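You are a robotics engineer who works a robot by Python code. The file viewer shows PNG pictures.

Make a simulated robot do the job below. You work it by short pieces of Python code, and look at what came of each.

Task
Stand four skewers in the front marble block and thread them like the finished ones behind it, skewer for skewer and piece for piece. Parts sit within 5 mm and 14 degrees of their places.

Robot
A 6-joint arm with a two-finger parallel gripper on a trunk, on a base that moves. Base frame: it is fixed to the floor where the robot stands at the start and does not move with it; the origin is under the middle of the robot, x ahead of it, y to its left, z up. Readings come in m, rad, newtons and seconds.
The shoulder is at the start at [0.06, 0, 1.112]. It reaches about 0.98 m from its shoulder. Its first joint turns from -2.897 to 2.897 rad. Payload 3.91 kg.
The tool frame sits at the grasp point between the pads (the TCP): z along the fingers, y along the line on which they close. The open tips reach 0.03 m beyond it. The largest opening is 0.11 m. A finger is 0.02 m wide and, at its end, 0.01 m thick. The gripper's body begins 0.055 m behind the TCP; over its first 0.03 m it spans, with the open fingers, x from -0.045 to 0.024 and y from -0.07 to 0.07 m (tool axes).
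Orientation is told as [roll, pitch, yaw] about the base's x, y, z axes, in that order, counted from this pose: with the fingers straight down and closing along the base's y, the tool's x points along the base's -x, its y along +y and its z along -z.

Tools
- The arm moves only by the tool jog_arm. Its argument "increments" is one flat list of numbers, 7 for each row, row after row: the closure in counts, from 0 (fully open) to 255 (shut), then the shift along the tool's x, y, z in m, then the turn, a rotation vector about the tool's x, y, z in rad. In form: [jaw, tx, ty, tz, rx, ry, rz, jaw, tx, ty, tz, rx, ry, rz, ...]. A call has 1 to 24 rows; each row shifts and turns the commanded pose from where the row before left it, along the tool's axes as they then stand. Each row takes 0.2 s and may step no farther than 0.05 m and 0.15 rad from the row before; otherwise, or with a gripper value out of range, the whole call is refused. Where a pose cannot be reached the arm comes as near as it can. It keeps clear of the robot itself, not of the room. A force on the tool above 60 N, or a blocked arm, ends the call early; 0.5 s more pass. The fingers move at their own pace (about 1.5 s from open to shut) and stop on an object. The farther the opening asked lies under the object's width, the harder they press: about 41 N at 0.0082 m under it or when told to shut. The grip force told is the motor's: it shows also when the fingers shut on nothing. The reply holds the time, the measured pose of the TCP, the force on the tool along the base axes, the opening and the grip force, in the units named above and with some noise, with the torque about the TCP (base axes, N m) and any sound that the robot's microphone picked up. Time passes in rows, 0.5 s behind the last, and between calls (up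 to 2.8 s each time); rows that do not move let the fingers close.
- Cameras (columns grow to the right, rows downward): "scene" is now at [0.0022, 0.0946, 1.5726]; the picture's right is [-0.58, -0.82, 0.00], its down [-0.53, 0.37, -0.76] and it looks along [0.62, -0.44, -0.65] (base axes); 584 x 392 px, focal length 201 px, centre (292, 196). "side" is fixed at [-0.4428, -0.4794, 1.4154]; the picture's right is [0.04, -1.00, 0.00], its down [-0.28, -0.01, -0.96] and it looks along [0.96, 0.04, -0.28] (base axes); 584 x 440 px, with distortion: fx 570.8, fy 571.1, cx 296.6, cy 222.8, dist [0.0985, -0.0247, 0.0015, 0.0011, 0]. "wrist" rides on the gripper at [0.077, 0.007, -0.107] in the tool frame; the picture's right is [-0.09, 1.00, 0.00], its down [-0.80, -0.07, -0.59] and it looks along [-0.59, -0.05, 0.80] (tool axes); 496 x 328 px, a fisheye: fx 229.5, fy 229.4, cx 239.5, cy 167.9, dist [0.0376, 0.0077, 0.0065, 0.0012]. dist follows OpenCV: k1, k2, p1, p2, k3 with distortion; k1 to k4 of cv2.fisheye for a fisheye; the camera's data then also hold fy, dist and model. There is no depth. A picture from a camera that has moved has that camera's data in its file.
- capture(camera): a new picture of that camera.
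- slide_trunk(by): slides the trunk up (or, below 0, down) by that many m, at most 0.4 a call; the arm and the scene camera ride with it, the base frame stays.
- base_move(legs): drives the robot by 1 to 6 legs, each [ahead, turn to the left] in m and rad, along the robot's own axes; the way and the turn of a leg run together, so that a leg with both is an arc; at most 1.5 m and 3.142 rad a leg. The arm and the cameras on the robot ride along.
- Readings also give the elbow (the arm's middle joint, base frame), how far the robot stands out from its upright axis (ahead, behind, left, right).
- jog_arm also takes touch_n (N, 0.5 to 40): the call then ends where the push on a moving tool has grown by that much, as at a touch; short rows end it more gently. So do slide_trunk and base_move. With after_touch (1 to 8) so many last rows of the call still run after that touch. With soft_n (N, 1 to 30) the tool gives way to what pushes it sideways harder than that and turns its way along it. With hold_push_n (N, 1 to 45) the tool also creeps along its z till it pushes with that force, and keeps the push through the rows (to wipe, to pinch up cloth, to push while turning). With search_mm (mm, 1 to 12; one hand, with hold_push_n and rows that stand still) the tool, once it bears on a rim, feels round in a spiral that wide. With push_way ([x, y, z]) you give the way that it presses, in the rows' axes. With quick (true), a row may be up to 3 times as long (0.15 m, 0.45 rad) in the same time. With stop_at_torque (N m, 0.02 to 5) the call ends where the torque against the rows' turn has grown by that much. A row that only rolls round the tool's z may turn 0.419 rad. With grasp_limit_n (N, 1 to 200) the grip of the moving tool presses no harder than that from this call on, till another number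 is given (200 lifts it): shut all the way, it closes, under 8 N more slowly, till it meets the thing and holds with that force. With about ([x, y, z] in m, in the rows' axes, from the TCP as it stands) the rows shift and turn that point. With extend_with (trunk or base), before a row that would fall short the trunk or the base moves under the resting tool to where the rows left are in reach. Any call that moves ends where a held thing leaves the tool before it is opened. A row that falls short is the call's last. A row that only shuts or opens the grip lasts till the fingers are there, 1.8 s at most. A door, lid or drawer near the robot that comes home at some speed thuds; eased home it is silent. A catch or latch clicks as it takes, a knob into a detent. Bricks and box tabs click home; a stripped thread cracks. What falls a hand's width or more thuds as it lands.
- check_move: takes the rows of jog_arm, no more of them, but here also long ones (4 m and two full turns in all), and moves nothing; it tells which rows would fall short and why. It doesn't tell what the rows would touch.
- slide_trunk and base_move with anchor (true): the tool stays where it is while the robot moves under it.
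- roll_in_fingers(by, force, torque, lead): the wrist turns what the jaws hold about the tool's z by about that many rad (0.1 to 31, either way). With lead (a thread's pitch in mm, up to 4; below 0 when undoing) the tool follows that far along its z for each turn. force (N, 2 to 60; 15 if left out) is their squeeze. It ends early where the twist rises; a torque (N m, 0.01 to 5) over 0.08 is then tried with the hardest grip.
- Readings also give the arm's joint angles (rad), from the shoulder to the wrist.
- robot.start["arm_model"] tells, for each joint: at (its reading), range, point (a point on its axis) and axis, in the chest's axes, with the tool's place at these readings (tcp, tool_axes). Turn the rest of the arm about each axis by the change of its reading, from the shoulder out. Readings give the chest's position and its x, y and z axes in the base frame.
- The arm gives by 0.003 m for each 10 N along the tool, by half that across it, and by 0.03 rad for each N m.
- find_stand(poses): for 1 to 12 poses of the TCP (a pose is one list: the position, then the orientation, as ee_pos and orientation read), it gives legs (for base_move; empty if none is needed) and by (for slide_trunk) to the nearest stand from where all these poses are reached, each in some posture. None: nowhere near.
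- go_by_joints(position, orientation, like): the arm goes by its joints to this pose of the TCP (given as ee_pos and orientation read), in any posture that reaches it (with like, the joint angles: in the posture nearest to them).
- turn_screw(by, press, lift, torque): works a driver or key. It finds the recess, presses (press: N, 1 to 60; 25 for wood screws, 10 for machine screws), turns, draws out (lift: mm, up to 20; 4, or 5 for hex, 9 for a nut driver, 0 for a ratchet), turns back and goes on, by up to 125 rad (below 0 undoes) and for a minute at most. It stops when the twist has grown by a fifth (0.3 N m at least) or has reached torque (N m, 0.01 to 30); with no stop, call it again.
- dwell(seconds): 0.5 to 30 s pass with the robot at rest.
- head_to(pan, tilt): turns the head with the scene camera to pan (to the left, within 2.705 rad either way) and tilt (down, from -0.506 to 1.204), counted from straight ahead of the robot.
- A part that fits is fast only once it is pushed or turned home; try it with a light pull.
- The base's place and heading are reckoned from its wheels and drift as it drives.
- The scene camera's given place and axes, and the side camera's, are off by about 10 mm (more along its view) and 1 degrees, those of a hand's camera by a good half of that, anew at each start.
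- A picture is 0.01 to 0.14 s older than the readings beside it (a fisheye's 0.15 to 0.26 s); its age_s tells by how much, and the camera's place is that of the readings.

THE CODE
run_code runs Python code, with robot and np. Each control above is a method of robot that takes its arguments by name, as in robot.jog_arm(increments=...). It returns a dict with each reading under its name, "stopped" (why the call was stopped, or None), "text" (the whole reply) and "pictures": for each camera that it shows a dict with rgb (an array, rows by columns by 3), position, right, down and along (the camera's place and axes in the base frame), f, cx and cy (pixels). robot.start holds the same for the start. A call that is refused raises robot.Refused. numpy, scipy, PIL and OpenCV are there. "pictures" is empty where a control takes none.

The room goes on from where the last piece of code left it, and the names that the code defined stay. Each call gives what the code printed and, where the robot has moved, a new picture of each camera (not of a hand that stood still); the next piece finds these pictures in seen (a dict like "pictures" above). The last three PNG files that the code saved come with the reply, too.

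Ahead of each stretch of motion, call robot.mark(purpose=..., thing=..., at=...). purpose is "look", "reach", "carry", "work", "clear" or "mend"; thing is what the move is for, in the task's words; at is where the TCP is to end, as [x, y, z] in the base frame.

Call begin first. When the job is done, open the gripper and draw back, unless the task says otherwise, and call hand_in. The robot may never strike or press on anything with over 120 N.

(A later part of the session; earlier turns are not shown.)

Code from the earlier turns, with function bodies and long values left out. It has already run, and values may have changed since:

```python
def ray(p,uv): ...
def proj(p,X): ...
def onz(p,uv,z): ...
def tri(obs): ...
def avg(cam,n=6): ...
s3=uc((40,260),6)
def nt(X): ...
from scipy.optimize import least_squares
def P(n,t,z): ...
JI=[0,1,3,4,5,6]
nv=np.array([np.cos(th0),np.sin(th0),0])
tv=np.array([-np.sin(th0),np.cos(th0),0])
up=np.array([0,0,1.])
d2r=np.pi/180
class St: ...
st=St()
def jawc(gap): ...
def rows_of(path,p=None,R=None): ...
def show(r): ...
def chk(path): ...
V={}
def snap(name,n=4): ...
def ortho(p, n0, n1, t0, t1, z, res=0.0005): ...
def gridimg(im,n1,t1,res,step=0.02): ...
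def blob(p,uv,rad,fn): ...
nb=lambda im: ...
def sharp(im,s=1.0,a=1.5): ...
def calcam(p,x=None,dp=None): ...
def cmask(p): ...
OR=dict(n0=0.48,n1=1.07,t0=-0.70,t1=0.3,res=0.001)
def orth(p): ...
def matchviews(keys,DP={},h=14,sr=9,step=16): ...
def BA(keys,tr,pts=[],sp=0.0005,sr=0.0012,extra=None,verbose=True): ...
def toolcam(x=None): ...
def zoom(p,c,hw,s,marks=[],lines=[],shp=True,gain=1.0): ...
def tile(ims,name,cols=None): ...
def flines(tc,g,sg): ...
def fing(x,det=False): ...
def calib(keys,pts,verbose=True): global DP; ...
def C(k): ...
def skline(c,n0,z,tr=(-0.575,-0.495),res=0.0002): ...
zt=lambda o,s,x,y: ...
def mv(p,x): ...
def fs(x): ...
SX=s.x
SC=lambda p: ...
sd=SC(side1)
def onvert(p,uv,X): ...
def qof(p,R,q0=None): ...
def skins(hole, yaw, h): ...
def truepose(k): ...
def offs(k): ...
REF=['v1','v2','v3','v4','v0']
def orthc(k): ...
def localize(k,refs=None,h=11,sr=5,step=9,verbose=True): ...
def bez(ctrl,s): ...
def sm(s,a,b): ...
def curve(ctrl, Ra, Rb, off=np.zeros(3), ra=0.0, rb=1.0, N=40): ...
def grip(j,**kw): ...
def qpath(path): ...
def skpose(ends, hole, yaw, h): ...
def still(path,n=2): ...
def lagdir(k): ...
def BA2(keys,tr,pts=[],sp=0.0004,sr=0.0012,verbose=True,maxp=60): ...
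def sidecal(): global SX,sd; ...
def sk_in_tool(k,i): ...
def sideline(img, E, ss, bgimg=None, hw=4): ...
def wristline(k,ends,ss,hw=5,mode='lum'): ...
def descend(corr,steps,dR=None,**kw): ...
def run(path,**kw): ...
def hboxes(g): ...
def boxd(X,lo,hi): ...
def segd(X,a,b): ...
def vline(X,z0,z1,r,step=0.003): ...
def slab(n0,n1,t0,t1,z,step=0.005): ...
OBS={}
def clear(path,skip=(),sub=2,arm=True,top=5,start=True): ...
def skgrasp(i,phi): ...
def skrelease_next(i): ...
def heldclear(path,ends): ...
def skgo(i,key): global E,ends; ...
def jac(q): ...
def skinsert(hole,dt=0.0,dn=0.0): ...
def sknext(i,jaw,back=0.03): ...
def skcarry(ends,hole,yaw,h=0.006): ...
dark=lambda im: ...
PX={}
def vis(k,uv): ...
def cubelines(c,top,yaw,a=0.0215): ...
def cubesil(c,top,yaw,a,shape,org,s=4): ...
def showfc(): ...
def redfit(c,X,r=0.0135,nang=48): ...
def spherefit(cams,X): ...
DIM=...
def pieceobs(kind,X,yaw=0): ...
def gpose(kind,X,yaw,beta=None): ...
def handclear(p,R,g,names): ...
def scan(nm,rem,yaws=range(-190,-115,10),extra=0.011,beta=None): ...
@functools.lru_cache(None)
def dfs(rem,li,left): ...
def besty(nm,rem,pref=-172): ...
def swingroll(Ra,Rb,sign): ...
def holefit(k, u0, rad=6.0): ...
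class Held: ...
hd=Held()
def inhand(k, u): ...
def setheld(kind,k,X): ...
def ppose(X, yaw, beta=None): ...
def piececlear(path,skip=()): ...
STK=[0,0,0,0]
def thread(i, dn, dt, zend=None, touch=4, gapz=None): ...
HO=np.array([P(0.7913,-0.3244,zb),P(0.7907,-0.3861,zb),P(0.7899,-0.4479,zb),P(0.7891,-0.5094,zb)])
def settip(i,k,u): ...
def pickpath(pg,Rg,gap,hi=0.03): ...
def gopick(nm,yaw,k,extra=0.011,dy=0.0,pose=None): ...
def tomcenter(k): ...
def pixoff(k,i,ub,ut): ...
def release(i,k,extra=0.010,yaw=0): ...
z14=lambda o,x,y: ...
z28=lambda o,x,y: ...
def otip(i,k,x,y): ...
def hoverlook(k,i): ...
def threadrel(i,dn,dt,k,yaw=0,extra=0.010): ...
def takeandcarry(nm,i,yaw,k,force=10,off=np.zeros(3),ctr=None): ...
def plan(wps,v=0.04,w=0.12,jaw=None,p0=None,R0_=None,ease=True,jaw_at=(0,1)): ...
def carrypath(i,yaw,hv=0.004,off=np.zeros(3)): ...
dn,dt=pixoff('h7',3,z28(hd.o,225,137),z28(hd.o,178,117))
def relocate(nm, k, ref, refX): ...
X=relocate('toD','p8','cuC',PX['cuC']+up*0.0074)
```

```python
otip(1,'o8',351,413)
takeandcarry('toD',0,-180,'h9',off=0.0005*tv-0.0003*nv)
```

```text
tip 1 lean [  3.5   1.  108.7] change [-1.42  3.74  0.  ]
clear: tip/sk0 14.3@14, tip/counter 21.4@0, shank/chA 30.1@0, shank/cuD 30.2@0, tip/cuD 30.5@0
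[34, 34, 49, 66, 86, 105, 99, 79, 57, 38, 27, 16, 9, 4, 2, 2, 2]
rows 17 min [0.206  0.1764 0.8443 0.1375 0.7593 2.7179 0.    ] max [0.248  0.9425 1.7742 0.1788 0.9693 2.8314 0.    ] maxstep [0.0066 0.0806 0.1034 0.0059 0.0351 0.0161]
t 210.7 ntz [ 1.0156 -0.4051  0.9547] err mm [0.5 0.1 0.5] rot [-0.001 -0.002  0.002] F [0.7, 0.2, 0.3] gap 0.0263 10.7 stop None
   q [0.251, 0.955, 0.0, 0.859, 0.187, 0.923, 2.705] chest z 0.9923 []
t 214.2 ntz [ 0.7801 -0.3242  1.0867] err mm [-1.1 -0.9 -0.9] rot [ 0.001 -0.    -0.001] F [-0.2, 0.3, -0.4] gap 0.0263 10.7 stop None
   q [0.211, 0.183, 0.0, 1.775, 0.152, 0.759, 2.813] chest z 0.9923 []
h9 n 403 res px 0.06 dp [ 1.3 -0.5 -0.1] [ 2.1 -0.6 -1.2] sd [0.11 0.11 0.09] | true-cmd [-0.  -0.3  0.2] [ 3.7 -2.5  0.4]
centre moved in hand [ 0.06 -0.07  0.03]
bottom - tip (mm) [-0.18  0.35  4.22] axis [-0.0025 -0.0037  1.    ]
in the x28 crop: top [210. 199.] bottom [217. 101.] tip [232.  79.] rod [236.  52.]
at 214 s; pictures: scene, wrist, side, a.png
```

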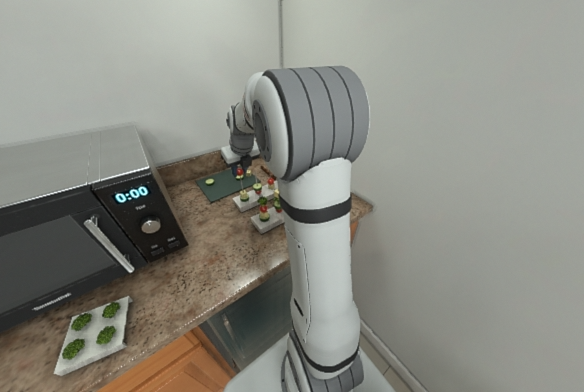

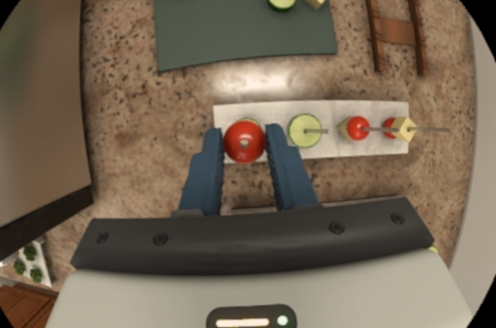

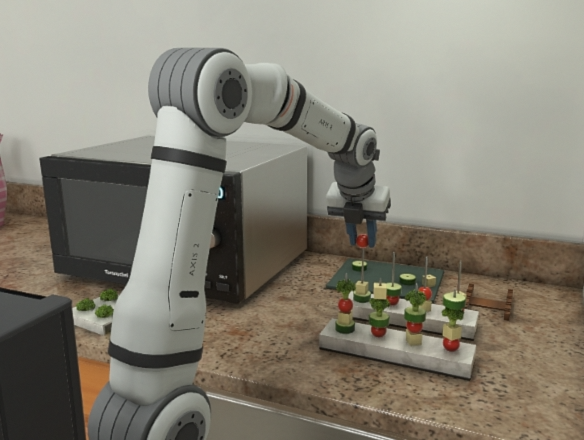

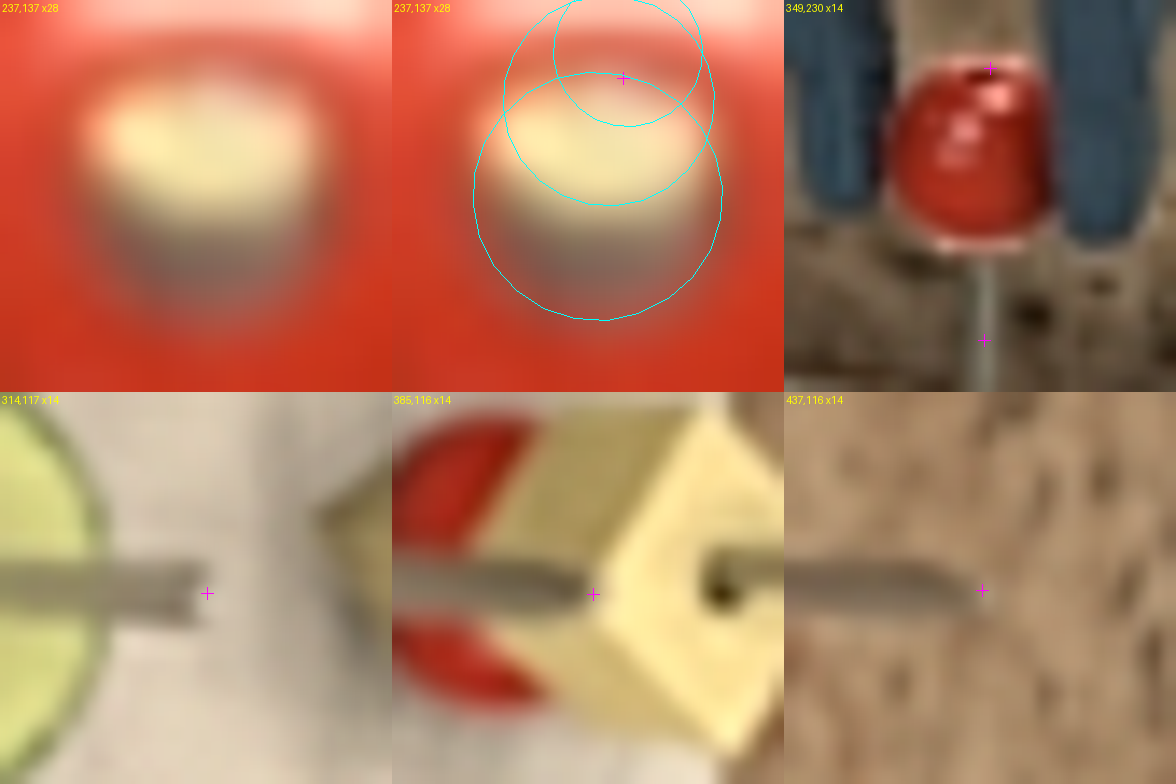

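```python
if threadrel(0,0.0007,-0.0003,'o9'):
    gopick('cuB',-168,'p10')
```

```text
clear: tip/s0ch 5.0@14, tip/sk0 10.5@5, shank/sk0 10.9@10, carrier/sk0 16.7@14, tip/s1cu 21.8@14
t 218.8 ntz [ 0.781  -0.3252  1.0113] err mm [-0.3 -1.2  0.7] rot [ 0.    -0.002 -0.002] F [0.6, -1.1, 0.2] gap 0.0263 10.9 stop None
   q [0.213, 0.257, 0.0, 1.897, 0.195, 0.567, 2.756] chest z 0.9923 []
bottom above support mm 2.2 [-0.01, -0.02, -0.03]
t 219.7 ntz [ 0.7813 -0.3252  1.011 ] err mm [-0.1 -1.2  0.4] rot [ 0.    -0.002 -0.002] F [0.1, 0.4, -0.5] gap 0.0365 0.1 stop None
   q [0.213, 0.258, 0.0, 1.897, 0.195, 0.567, 2.756] chest z 0.9923 []
o9 n 216 res px 0.08 dp [ 1.8 -1.8 -0.5] [ 2.2 -3.  -0.3] sd [0.09 0.11 0.09] | true-cmd [ 0.6 -0.7  0.5] [ 3.2 -3.2  0.1]
clear: tip/s0to 4.8@0, tip/cuB 5.3@14, shank/cuB 12.1@16, tip/counter 13.3@16, tip/s0ch 13.9@0, tip/sk0 14.5@2, shank/sk0 15.9@0
rows 19 min [0.0651 0.1972 1.0743 0.1307 0.6016 2.7337 0.    ] max [0.2088 0.8134 1.8799 0.1812 0.9327 2.8472 0.    ] maxstep [0.0232 0.0761 0.1007 0.0184 0.0753 0.0285]
t 223.5 ntz [ 0.9955 -0.2597  0.953 ] err mm [-0.3  0.8 -0.4] rot [ 0.001 -0.002  0.001] F [-0.4, 0.2, -0.3] gap 0.0465 0.1 stop None
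   q [0.068, 0.808, 0.0, 1.141, 0.185, 0.778, 2.728] chest z 0.9923 []
hole in hand [ 2.27  1.75 21.15] expected [-0.51  2.59 19.83] r px 4.2
at 224 s; pictures: scene, wrist, side, b.png, a.png
```

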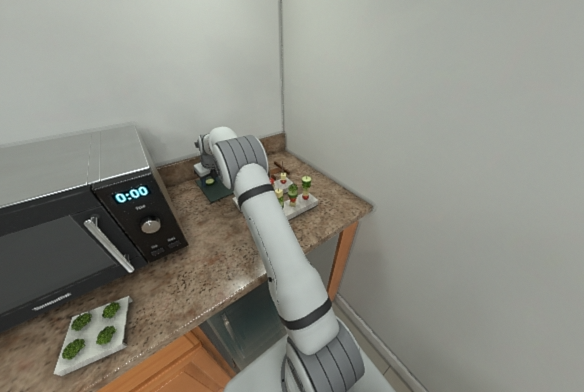

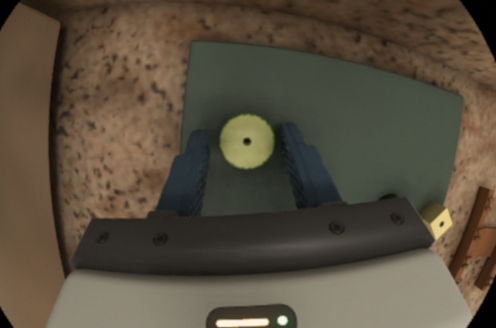

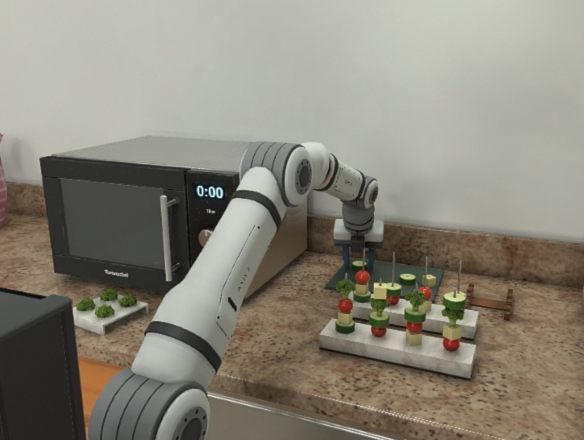

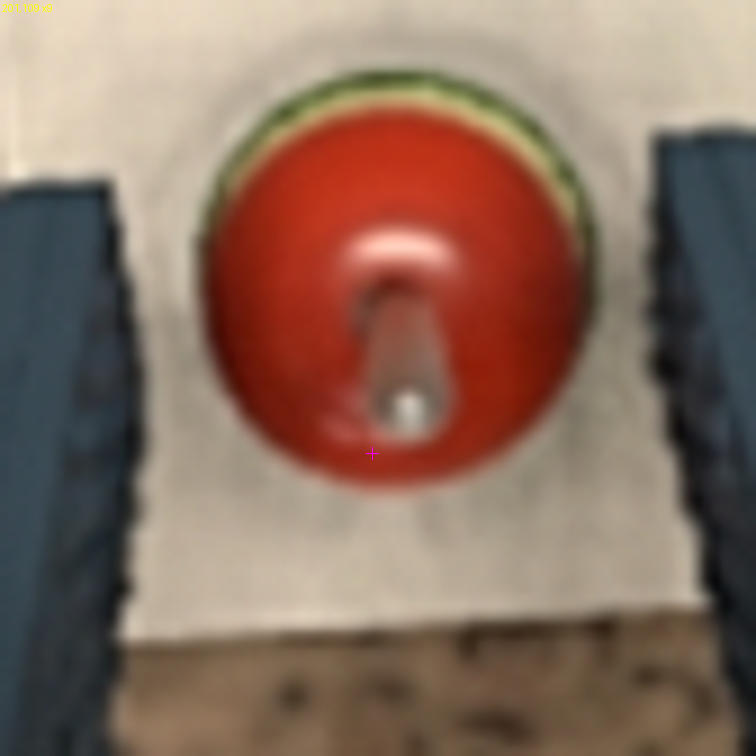

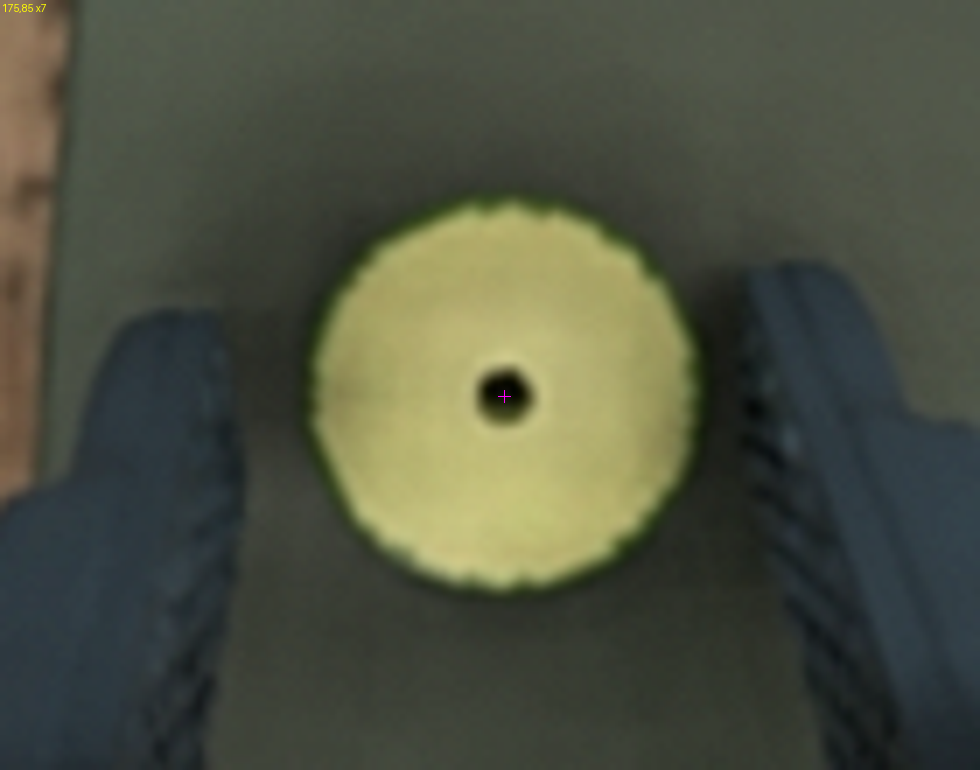

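```python
otip(0,'o9',407,410)
takeandcarry('cuB',2,-178,'h10',off=0.0005*tv)
```

```text
tip 0 lean [  1.72  -1.57 108.7 ] change [ 1.2 -2.   0. ]
clear: tip/sk2 16.9@15, tip/counter 20.6@0, shank/sk2 33.4@15, tip/sk1 34.0@15, tip/sk3 34.3@15
[72, 82, 83, 85, 93, 104, 96, 76, 56, 44, 37, 27, 16, 9, 4, 2, 2, 2]
rows 18 min [0.0695 0.2884 1.1195 0.1786 0.8132 2.4758 0.    ] max [0.4495 0.799  1.6289 0.2861 0.9225 2.7352 0.    ] maxstep [0.0491 0.0548 0.0525 0.0209 0.0365 0.0501]
t 225.3 ntz [ 0.9951 -0.2624  0.9534] err mm [-1.  -0.4  0. ] rot [ 0.001 -0.002  0.001] F [-1.0, -0.4, -0.6] gap 0.0352 10.7 stop None
   q [0.07, 0.81, 0.0, 1.138, 0.187, 0.782, 2.724] chest z 0.9923 []
t 228.9 ntz [ 0.7809 -0.4466  1.0862] err mm [-1.   0.9  0.7] rot [-0.001 -0.007  0.002] F [-0.1, 0.0, -0.1] gap 0.0352 10.9 stop None
   q [0.454, 0.295, 0.0, 1.628, 0.291, 0.846, 2.466] chest z 0.9923 []
h10 n 388 res px 0.06 dp [ 0.3 -0.9 -0.6] [ 1.9 -1.5 -0.5] sd [0.13 0.11 0.04] | true-cmd [0.  0.1 1.1] [-0.  -6.   3.3]
hole moved in hand [-0.67 -0.09 -0.32] r 4.53
bottom - tip (mm) [-0.54  0.72  5.2 ] axis [-0.006  0.     1.   ]
in the x28 crop: top [211. 198.] bottom [216. 142.] tip [245. 103.] rod [247.  88.]
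at 229 s; pictures: scene, wrist, side, a.png
```

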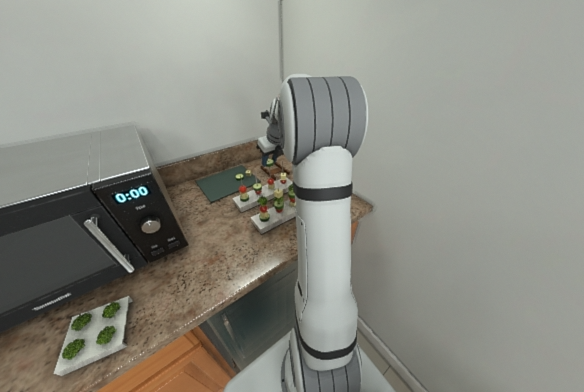

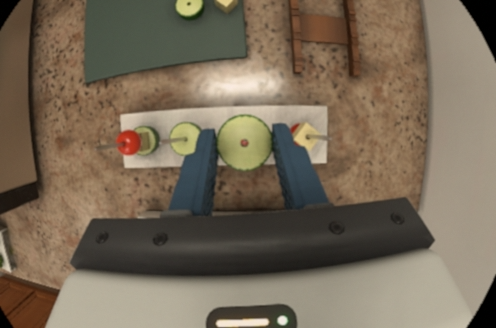

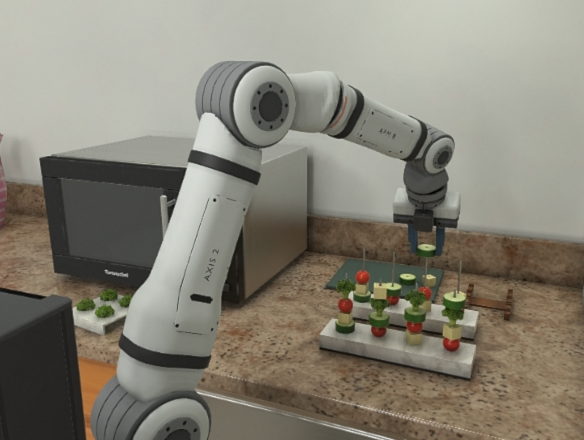

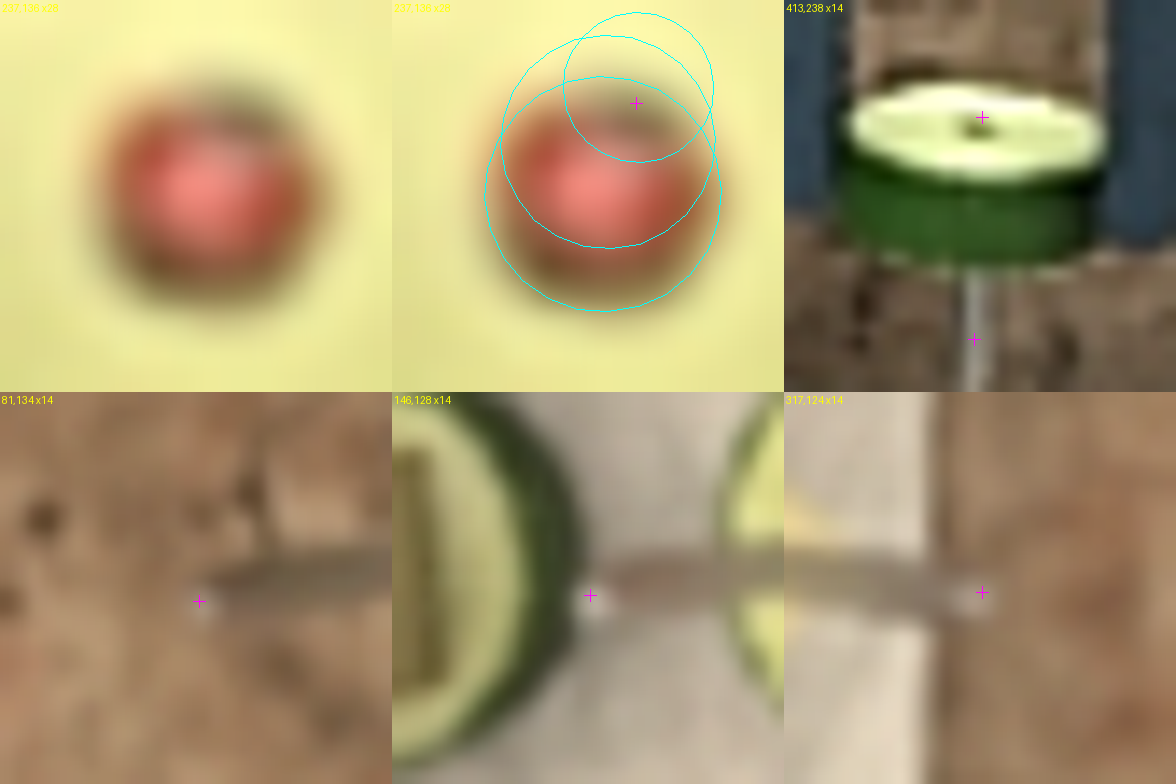

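```python
ok=threadrel(2,0.0006,-0.0006,'o10')
sceneB=avg('scene',10)
tile([gridimg(ortho(C('v0'),0.48,0.66,0.03,0.21,0.935,0.0003)[0],0.66,0.21,0.0003),zoom(sd,(106,310),(50,50),6),zoom(V['h9'],(30,268),(30,30),10),zoom(sceneB,(92,335),(50,50),6)],'a.png',2)
tile([zoom(sd,(346,293),(14,18),14),zoom(sd,(416,300),(14,18),14),zoom(V['r3o'],(420,88),(28,36),7),zoom(V['r2'],(440,115),(28,36),7),zoom(V['v2'],(301,90),(28,36),7),zoom(V['i2'],(425,150),(28,36),7)],'c.png',3)
```

```text
clear: tip/s2to 9.8@13, tip/sk2 15.4@6, shank/sk2 15.4@12, tip/s3ch 19.2@13, tip/s1cu 19.5@13
t 232.9 ntz [ 0.7794 -0.4489  1.0187] err mm [ 0.  -0.7  1.7] rot [-0.003 -0.007  0.004] F [0.2, 0.3, 3.6] gap 0.0352 10.9 stop None
   q [0.457, 0.346, 0.0, 1.747, 0.349, 0.684, 2.382] chest z 0.9923 []
bottom above support mm 1.6 [0.02, 0.04, 0.02]
t 233.7 ntz [ 0.7791 -0.4481  1.017 ] err mm [-0.3  0.1  0. ] rot [-0.003 -0.007  0.004] F [0.2, -0.2, 0.2] gap 0.045 0.1 stop None
   q [0.457, 0.347, 0.0, 1.751, 0.351, 0.682, 2.381] chest z 0.9922 []
o10 n 261 res px 0.06 dp [ 2.  -1.2 -0.5] [ 0.3 -1.6 -0.2] sd [0.09 0.09 0.04] | true-cmd [ 0.3  0.1 -0.1] [-0.3 -6.7  3.6]
at 234 s; pictures: scene, wrist, side, b.png, a.png, c.png
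```

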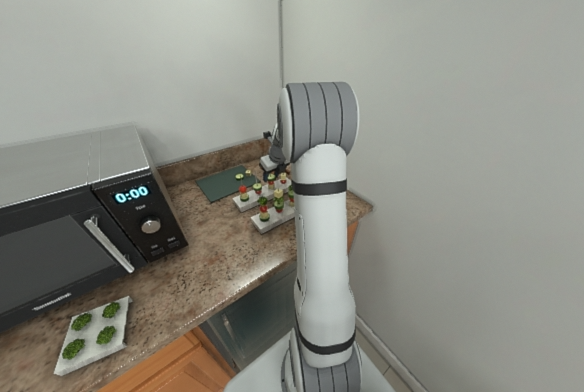

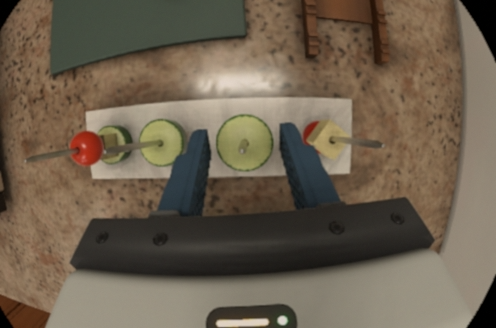

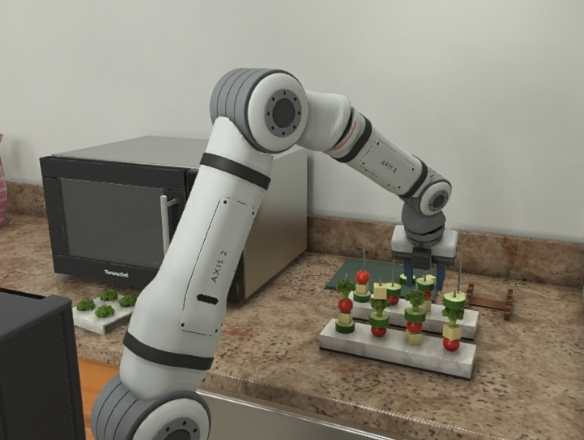

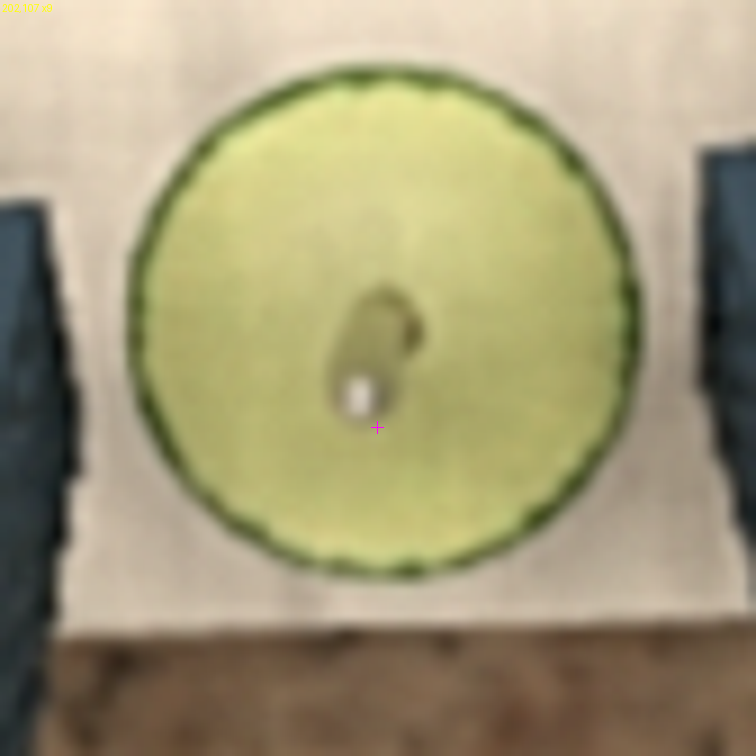

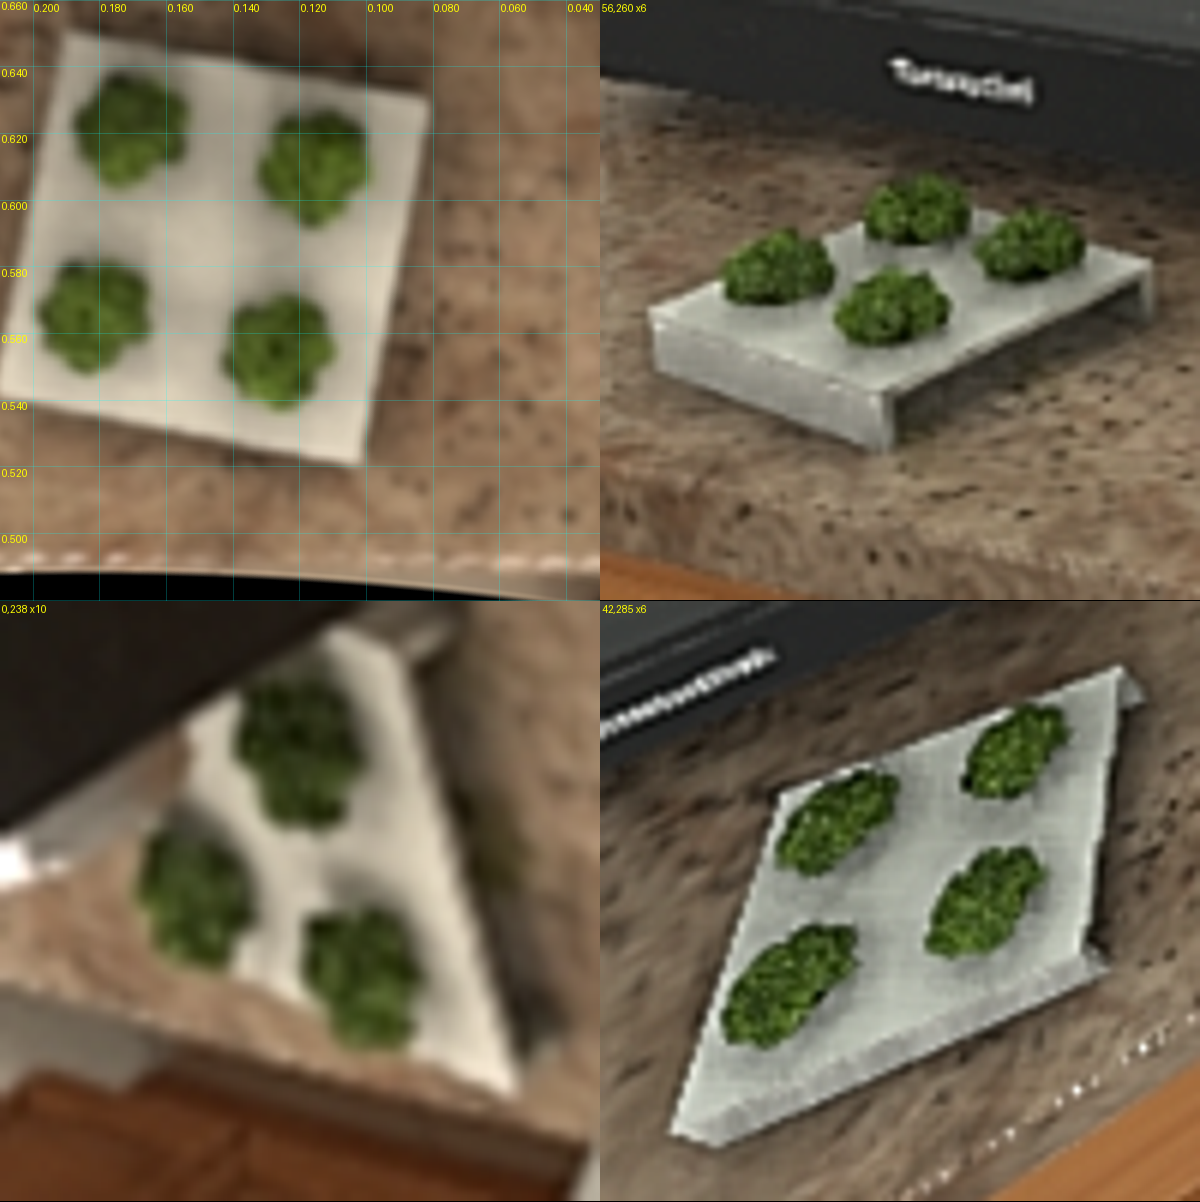

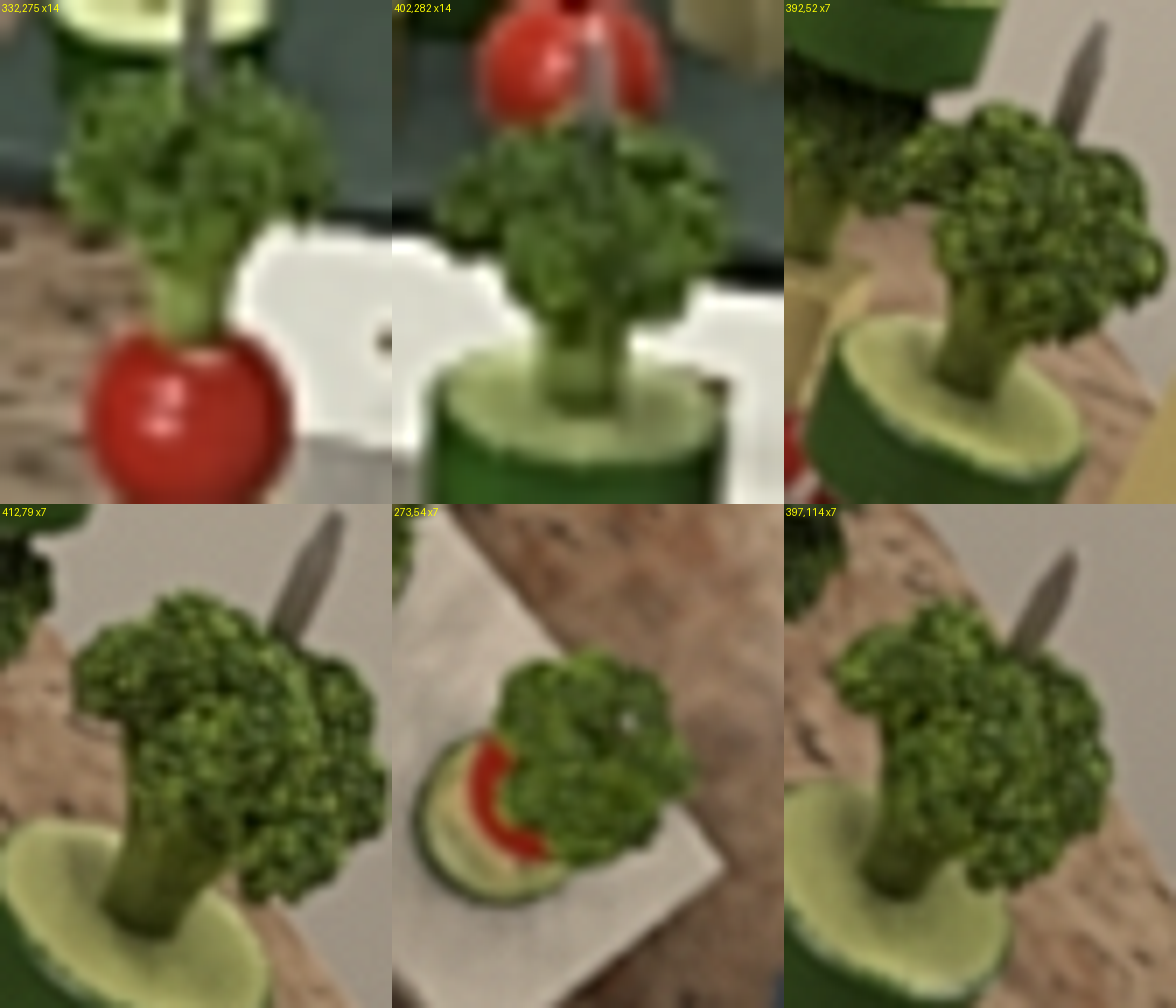

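```python
otip(2,'o10',359,397)
c0=C('v0'); ov=lambda x,y: proj(c0,P(0.66-y*0.0003,0.21-x*0.0003,0.935))[0]; sv=lambda x,y: zt((56,260),6,x-600,y); hv_=lambda x,y: zt((0,238),10,x,y-600)
for nm,a,b,h in [('nr',(362,465),(886,392),(518,1095)),('fr',(428,100),(1152,262),(395,648)),('nl',(0,392),(650,315),None)]:
    X,e=tri([(c0,ov(*a)),(sd,sv(*b))]+([(C('h9'),hv_(*h))] if h else [])); print(nm,nt(X)[0],e)
BR={}
for nm,a,b,h in [('brA',(278,350),(892,308),(361,976)),('brB',(315,166),(1030,244),(302,752)),('brC',(130,128),(917,209),None),('brD',(95,315),(778,267),(196,895))]:
    X,e=tri([(c0,ov(*a)),(sd,sv(*b))]+([(C('h9'),hv_(*h))] if h else [])); print(nm,nt(X)[0],e); BR[nm]=X
print('handle bottom',nt(tri([(c0,zt((140,105),6,627,8)),(sd,s3(773,127))])[0]),'top',nt(tri([(c0,zt((140,105),6,650,380)),(sd,zt((150,140),4,775-720,226))])[0]))
print('knob',nt(tri([(c0,zt((140,105),6,316,268)),(sd,(207,238))])[0]))
```

```text
tip 2 lean [  1.38   0.75 108.7 ] change [-1.77  0.64  0.  ]
nr [0.5215 0.1014 0.931 ] [array([-0.2,  0.5]), array([-0.5, -0. ]), array([0.2, 0.1])]
fr [0.6309 0.0816 0.9308] [array([-0.1, -0.1]), array([0. , 0.1]), array([-0.3, -0.1])]
nl [0.5427 0.2121 0.9294] [array([ 0.1, -0. ]), array([0.1, 0. ])]
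brA [0.5548 0.1253 0.9404] [array([-0.3,  0.2]), array([-0.3,  0.1]), array([-0.1,  0. ])]
brB [0.6094 0.1141 0.9404] [array([-0.4,  0.2]), array([-0.1,  0.6]), array([-0.6,  0.1])]
brC [0.6202 0.1691 0.9415] [array([-0.1,  0.1]), array([-0.2,  0. ])]
brD [0.5657 0.1798 0.9403] [array([-0.1,  0.5]), array([-0.1,  0.6]), array([-0.4,  0.4])]
handle bottom [[0.6669 0.0547 0.9699]] top [[0.6713 0.0547 1.1488]]
knob [[ 0.6886 -0.0292  1.0656]]
at 234 s; pictures: none, as the robot has not moved
```

```python
from PIL import Image
for i,cn in enumerate(['scene','side','wrist']):
    r=robot.capture(camera=cn); im=r['pictures'][cn]['rgb']
    Image.fromarray(im).resize((im.shape[1]*2,im.shape[0]*2),Image.BICUBIC).save('cur_%s.png'%cn)
print(r['text'])
```

```text
taken
at 234 s; pictures: cur_scene.png, cur_side.png, cur_wrist.png
```

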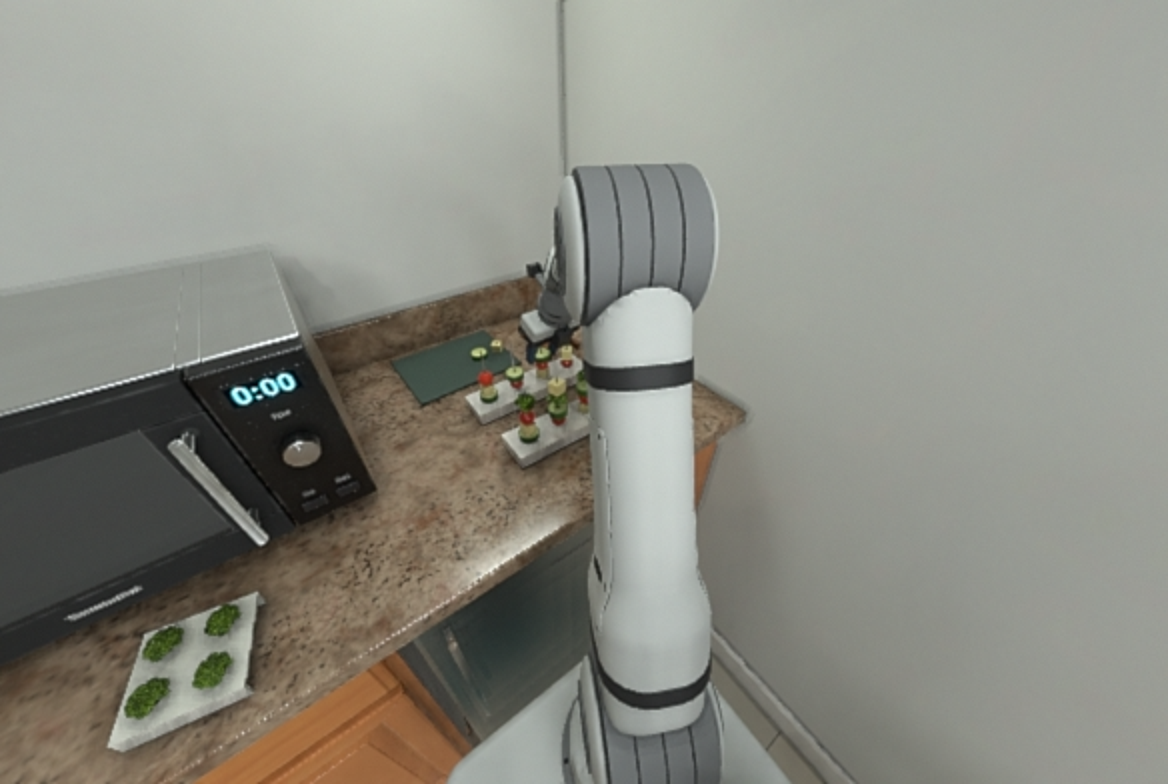

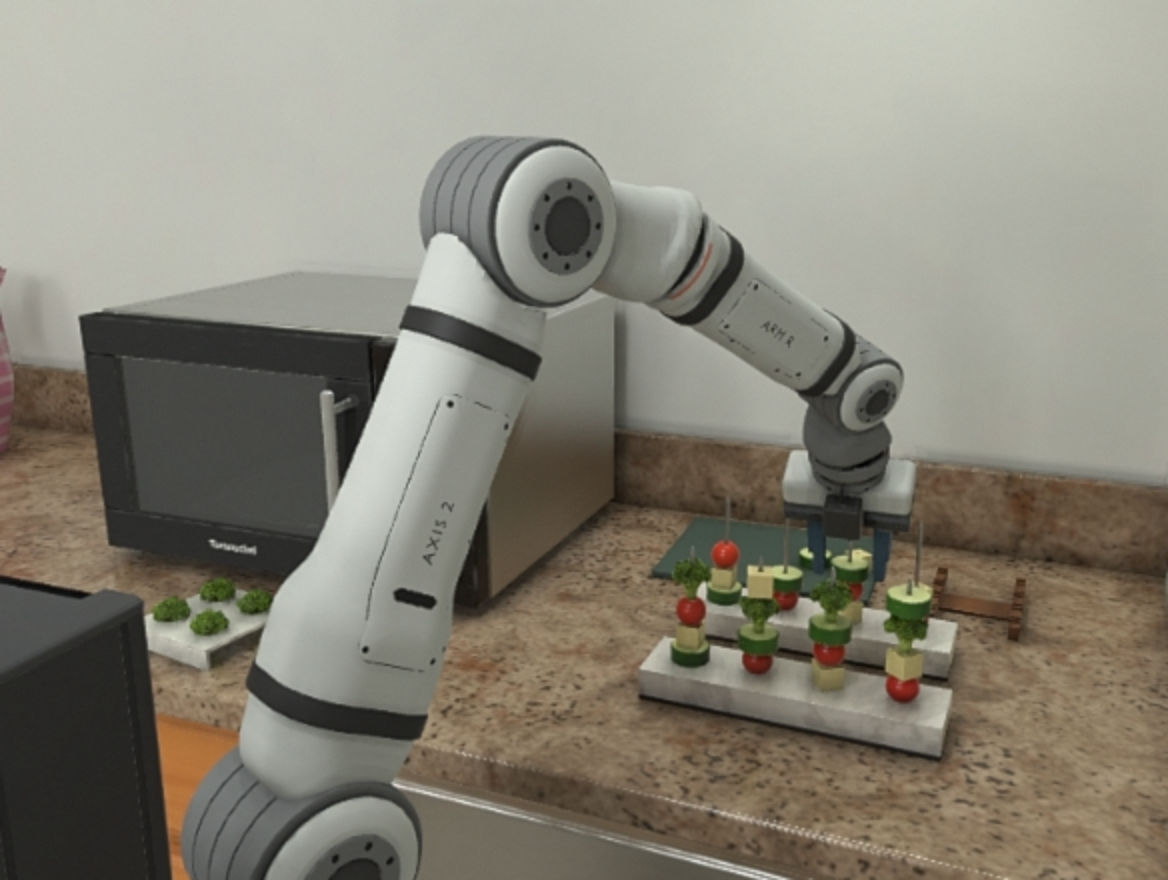

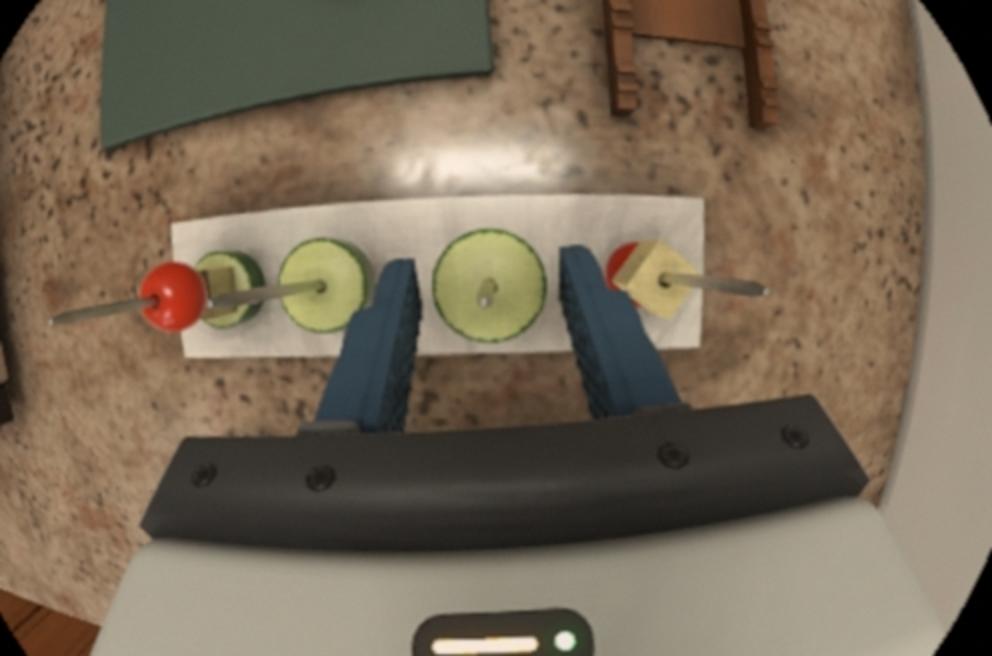

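```python
print({k:np.round(nt(v)[0],4) for k,v in BR.items()}); print(st.r['joint angles'],JI, OR, REF)
print(nt(OBS['mw'][:,:3]).min(0),nt(OBS['mw'][:,:3]).max(0),len(OBS['mw']))
for k in ['fin0','fin1','fin2','fin3']: print(k,np.round(nt(OBS[k][:,:3]).min(0),3),np.round(nt(OBS[k][:,:3]).max(0),3),OBS[k][:,3].max())
print([ (j['range']) for j in robot.start['arm_model']['joints']] if 'joints' in robot.start['arm_model'] else robot.start['arm_model'])
sI=mv(avg('side',16),SX)
tile([zoom(sI,(105,305),(36,30),8,gain=1.3),zoom(sI,(375,315),(50,42),6,gain=1.3)],'a.png',2)
```

```text
{'brA': array([0.5548, 0.1253, 0.9404]), 'brB': array([0.6094, 0.1141, 0.9404]), 'brC': array([0.6202, 0.1691, 0.9415]), 'brD': array([0.5657, 0.1798, 0.9403])}
[0.457, 0.347, 0.0, 1.751, 0.351, 0.682, 2.381] [0, 1, 3, 4, 5, 6] {'n0': 0.48, 'n1': 1.07, 't0': -0.7, 't1': 0.3, 'res': 0.001} ['v1', 'v2', 'v3', 'v4', 'v0']
[ 0.675 -0.085  0.92 ] [1.082 0.405 1.19 ] 2485
fin0 [ 0.652 -0.332  0.94 ] [ 0.652 -0.332  1.051] 0.02
fin1 [ 0.652 -0.394  0.94 ] [ 0.652 -0.394  1.051] 0.02
fin2 [ 0.652 -0.455  0.94 ] [ 0.652 -0.455  1.051] 0.02
fin3 [ 0.652 -0.517  0.94 ] [ 0.652 -0.517  1.051] 0.02
{'at': [-0.68818, 0.08029, 0.0, 1.71164, 0.0, 1.34966, 0.68818], 'range': [[-2.86234, 2.86234], [-1.46608, 2.05949], [0.0, 0.0], [0.03491, 2.56563], [-2.86234, 2.86234], [-2.00713, 2.00713], [-3.00197, 3.00197]], 'point': [[0.0599, 0.0, -0.1598], [0.0599, -0.0001, 0.0002], [0.0674, 0.0061, 0.1198], [0.1138, 0.0442, 0.3958], [0.2094, 0.1229, 0.4068], [0.3991, 0.2788, 0.3516], [0.3991, 0.2788, 0.2816]], 'axis': [[0.0001, 0.0001, -1.0], [-0.6351, 0.7724, 0.0], [0.0, 0.0, 0.0], [-0.6351, 0.7724, 0.0], [0.7536, 0.6197, -0.2193], [-0.6351, 0.7724, 0.0], [0.0001, 0.0, -1.0]], 'slides': [False, False, False, False, False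, False, False], 'tcp': [0.3991, 0.2788, 0.1466], 'tool_axes': [[-1.0, 0.0, -0.0001], [0.0, 1.0, 0.0], [0.0001, 0.0, -1.0]]}
at 234 s; pictures: a.png
```

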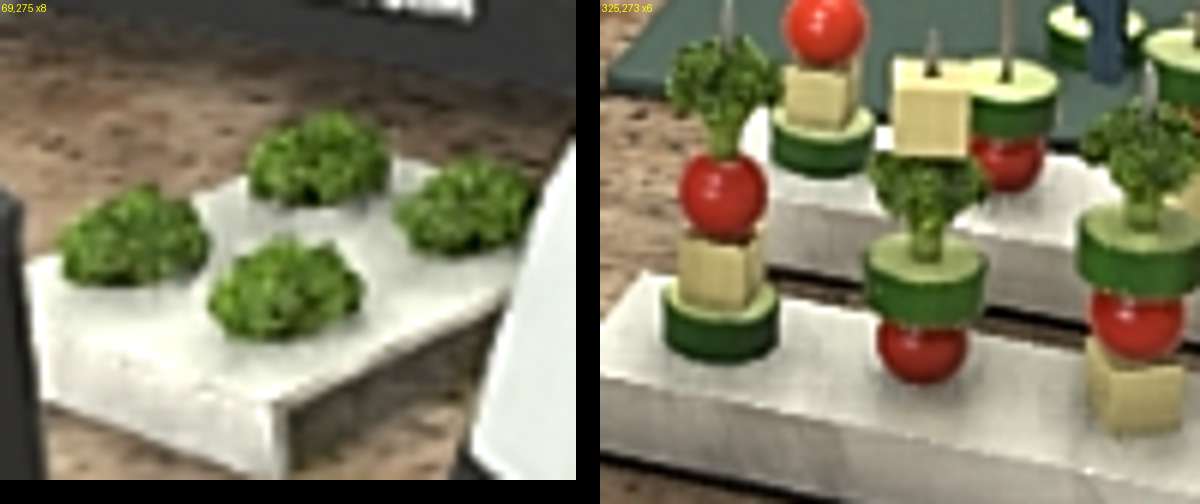

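```python
BETA=31; sb,cb=np.sin(31*d2r),np.cos(31*d2r)
DIM['br']=dict(w=0.033,h=0.0365,x0=-0.0035-0.00975*sb,z0=0.0268+0.00975*cb)
for k in BR: PX[k]=np.r_[BR[k][:2],0.9404-0.00975]
_po=pieceobs
def pieceobs(kind,X,yaw=0):
    if kind!='br': return _po(kind,X,yaw)
    c=X+up*0.00975
    return np.array([np.r_[c+[0.008*np.cos(a),0.008*np.sin(a),0],0.0087] for a in np.linspace(0,2*np.pi,12,endpoint=False)]+[np.r_[X+up*z,0.005] for z in (-0.013,-0.006,0)])
for k in BR: OBS[k]=pieceobs('br',PX[k])
cs=np.array([(0.5215,0.1014),(0.631,0.0816),(0.651,0.19),(0.5427,0.212)]); g=np.linspace(0,1,45)
OBS['holder']=np.array([np.r_[P(*((cs[0]*(1-a)+cs[1]*a)*(1-b)+(cs[3]*(1-a)+cs[2]*a)*b),0.9305),0] for a in g for b in g])
OBS['handle']=vline(P(0.668,0.055,0),0.955,1.155,0.008)
OBS['knob']=np.array([np.r_[P(n,-0.029+0.02*np.cos(a),1.066+0.02*np.sin(a)),0.002] for n in (0.689,0.70) for a in np.linspace(0,6.28,16)])
q=np.array(st.r['joint angles'])
for nm in ['brA','brB','brC','brD']:
    for yaw in (-120,-130,-140,-150):
        pg,Rg=gpose('br',PX[nm],yaw); q0=q.copy(); q0[0]-=1.2; qq,e=qof(pg,Rg,q0)
        print(nm,yaw,np.round(qq,2),'%.4f'%e,'mw %.1f'%(handclear(pg,Rg,0.045,['mw','handle','knob'])*1e3),'others %.1f'%(handclear(pg,Rg,0.045,[k for k in BR if k!=nm])*1e3),'holder %.1f'%(handclear(pg,Rg,0.045,['holder'])*1e3))
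for i in range(4):
  for yaw in (-180,-170,-160):
    pg,Rg=gpose('br',HO[i]+up*(STK[i]+0.018),yaw); qq,e=qof(pg,Rg); print(i,yaw,np.round(qq,2),'%.4f'%e,'clear %.1f'%(handclear(pg,Rg,0.043,[k for k in OBS if not k.startswith('s%d'%i) and k!='sk%d'%i])*1e3))
```

```text
brA -120 [-0.78  0.09  0.    2.31  0.61  0.27  2.29] 0.0000 mw 56.8 others 5.3 holder 4.2
brA -130 [-0.84  0.08  0.    2.32  0.18  0.2   2.91] 0.0000 mw 64.4 others 5.8 holder 4.2
brA -140 [-0.82  0.08  0.    2.34  0.21  0.17  3.  ] 0.0269 mw 74.6 others 8.5 holder 4.2
brA -150 [-0.8   0.09  0.    2.37  0.34  0.1   3.  ] 0.0560 mw 86.3 others 9.4 holder 4.2
brB -120 [-0.66  0.16  0.    2.21  0.69  0.34  2.12] 0.0000 mw 2.3 others 5.8 holder 4.2
brB -130 [-0.71  0.15  0.    2.23  0.41  0.25  2.57] 0.0000 mw 8.9 others 6.5 holder 4.2
brB -140 [-0.74  0.14  0.    2.24  0.14  0.21  3.  ] 0.0109 mw 20.6 others 8.7 holder 4.3
brB -150 [-0.71  0.15  0.    2.27  0.26  0.16  3.  ] 0.0417 mw 33.1 others 9.7 holder 4.2
brC -120 [-0.75  0.25  0.    2.09  0.54  0.33  2.34] 0.0000 mw 20.5 others 5.6 holder 4.2
brC -130 [-0.8   0.24  0.    2.1   0.21  0.27  2.84] 0.0000 mw 32.0 others 6.5 holder 4.3
brC -140 [-0.79  0.24  0.    2.12  0.18  0.23  3.  ] 0.0241 mw 40.1 others 8.8 holder 4.2
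brC -150 [-0.77  0.24  0.    2.15  0.31  0.17  3.  ] 0.0555 mw 44.8 others 10.1 holder 4.3
brD -120 [-0.86  0.18  0.    2.18  0.43  0.27  2.53] 0.0000 mw 73.0 others 5.0 holder 4.2
brD -130 [-0.89  0.18  0.    2.19  0.13  0.23  3.  ] 0.0076 mw 80.6 others 5.7 holder 4.3
brD -140 [-0.87  0.18  0.    2.22  0.25  0.18  3.  ] 0.0390 mw 84.9 others 8.5 holder 4.2
brD -150 [-1.01  0.2   0.    2.16  2.45 -0.36  1.05] 0.0000 mw 91.8 others 10.0 holder 4.3
0 -180 [0.22 0.18 0.   1.91 0.25 0.54 2.71] 0.0000 clear 21.4
0 -170 [0.26 0.2  0.   1.89 0.42 0.6  2.38] 0.0000 clear 20.8
0 -160 [0.3  0.22 0.   1.85 0.53 0.7  2.12] 0.0000 clear 18.5
1 -180 [0.35 0.25 0.   1.88 0.38 0.54 2.48] 0.0000 clear 13.3
1 -170 [0.38 0.27 0.   1.85 0.51 0.62 2.19] 0.0000 clear 12.9
1 -160 [0.42 0.3  0.   1.81 0.59 0.73 1.96] 0.0000 clear 14.2
2 -180 [0.46 0.28 0.   1.77 0.42 0.64 2.37] 0.0000 clear 22.7
2 -170 [0.5  0.31 0.   1.73 0.52 0.74 2.11] 0.0000 clear 22.0
2 -160 [0.53 0.34 0.   1.68 0.57 0.85 1.91] 0.0000 clear 19.7
3 -180 [0.57 0.37 0.   1.69 0.48 0.68 2.23] 0.0000 clear 15.1
3 -170 [0.6  0.4  0.   1.64 0.55 0.79 2.01] 0.0000 clear 16.9
3 -160 [0.62 0.44 0.   1.58 0.59 0.9  1.82] 0.0000 clear 18.7
at 234 s; pictures: none, as the robot has not moved
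```

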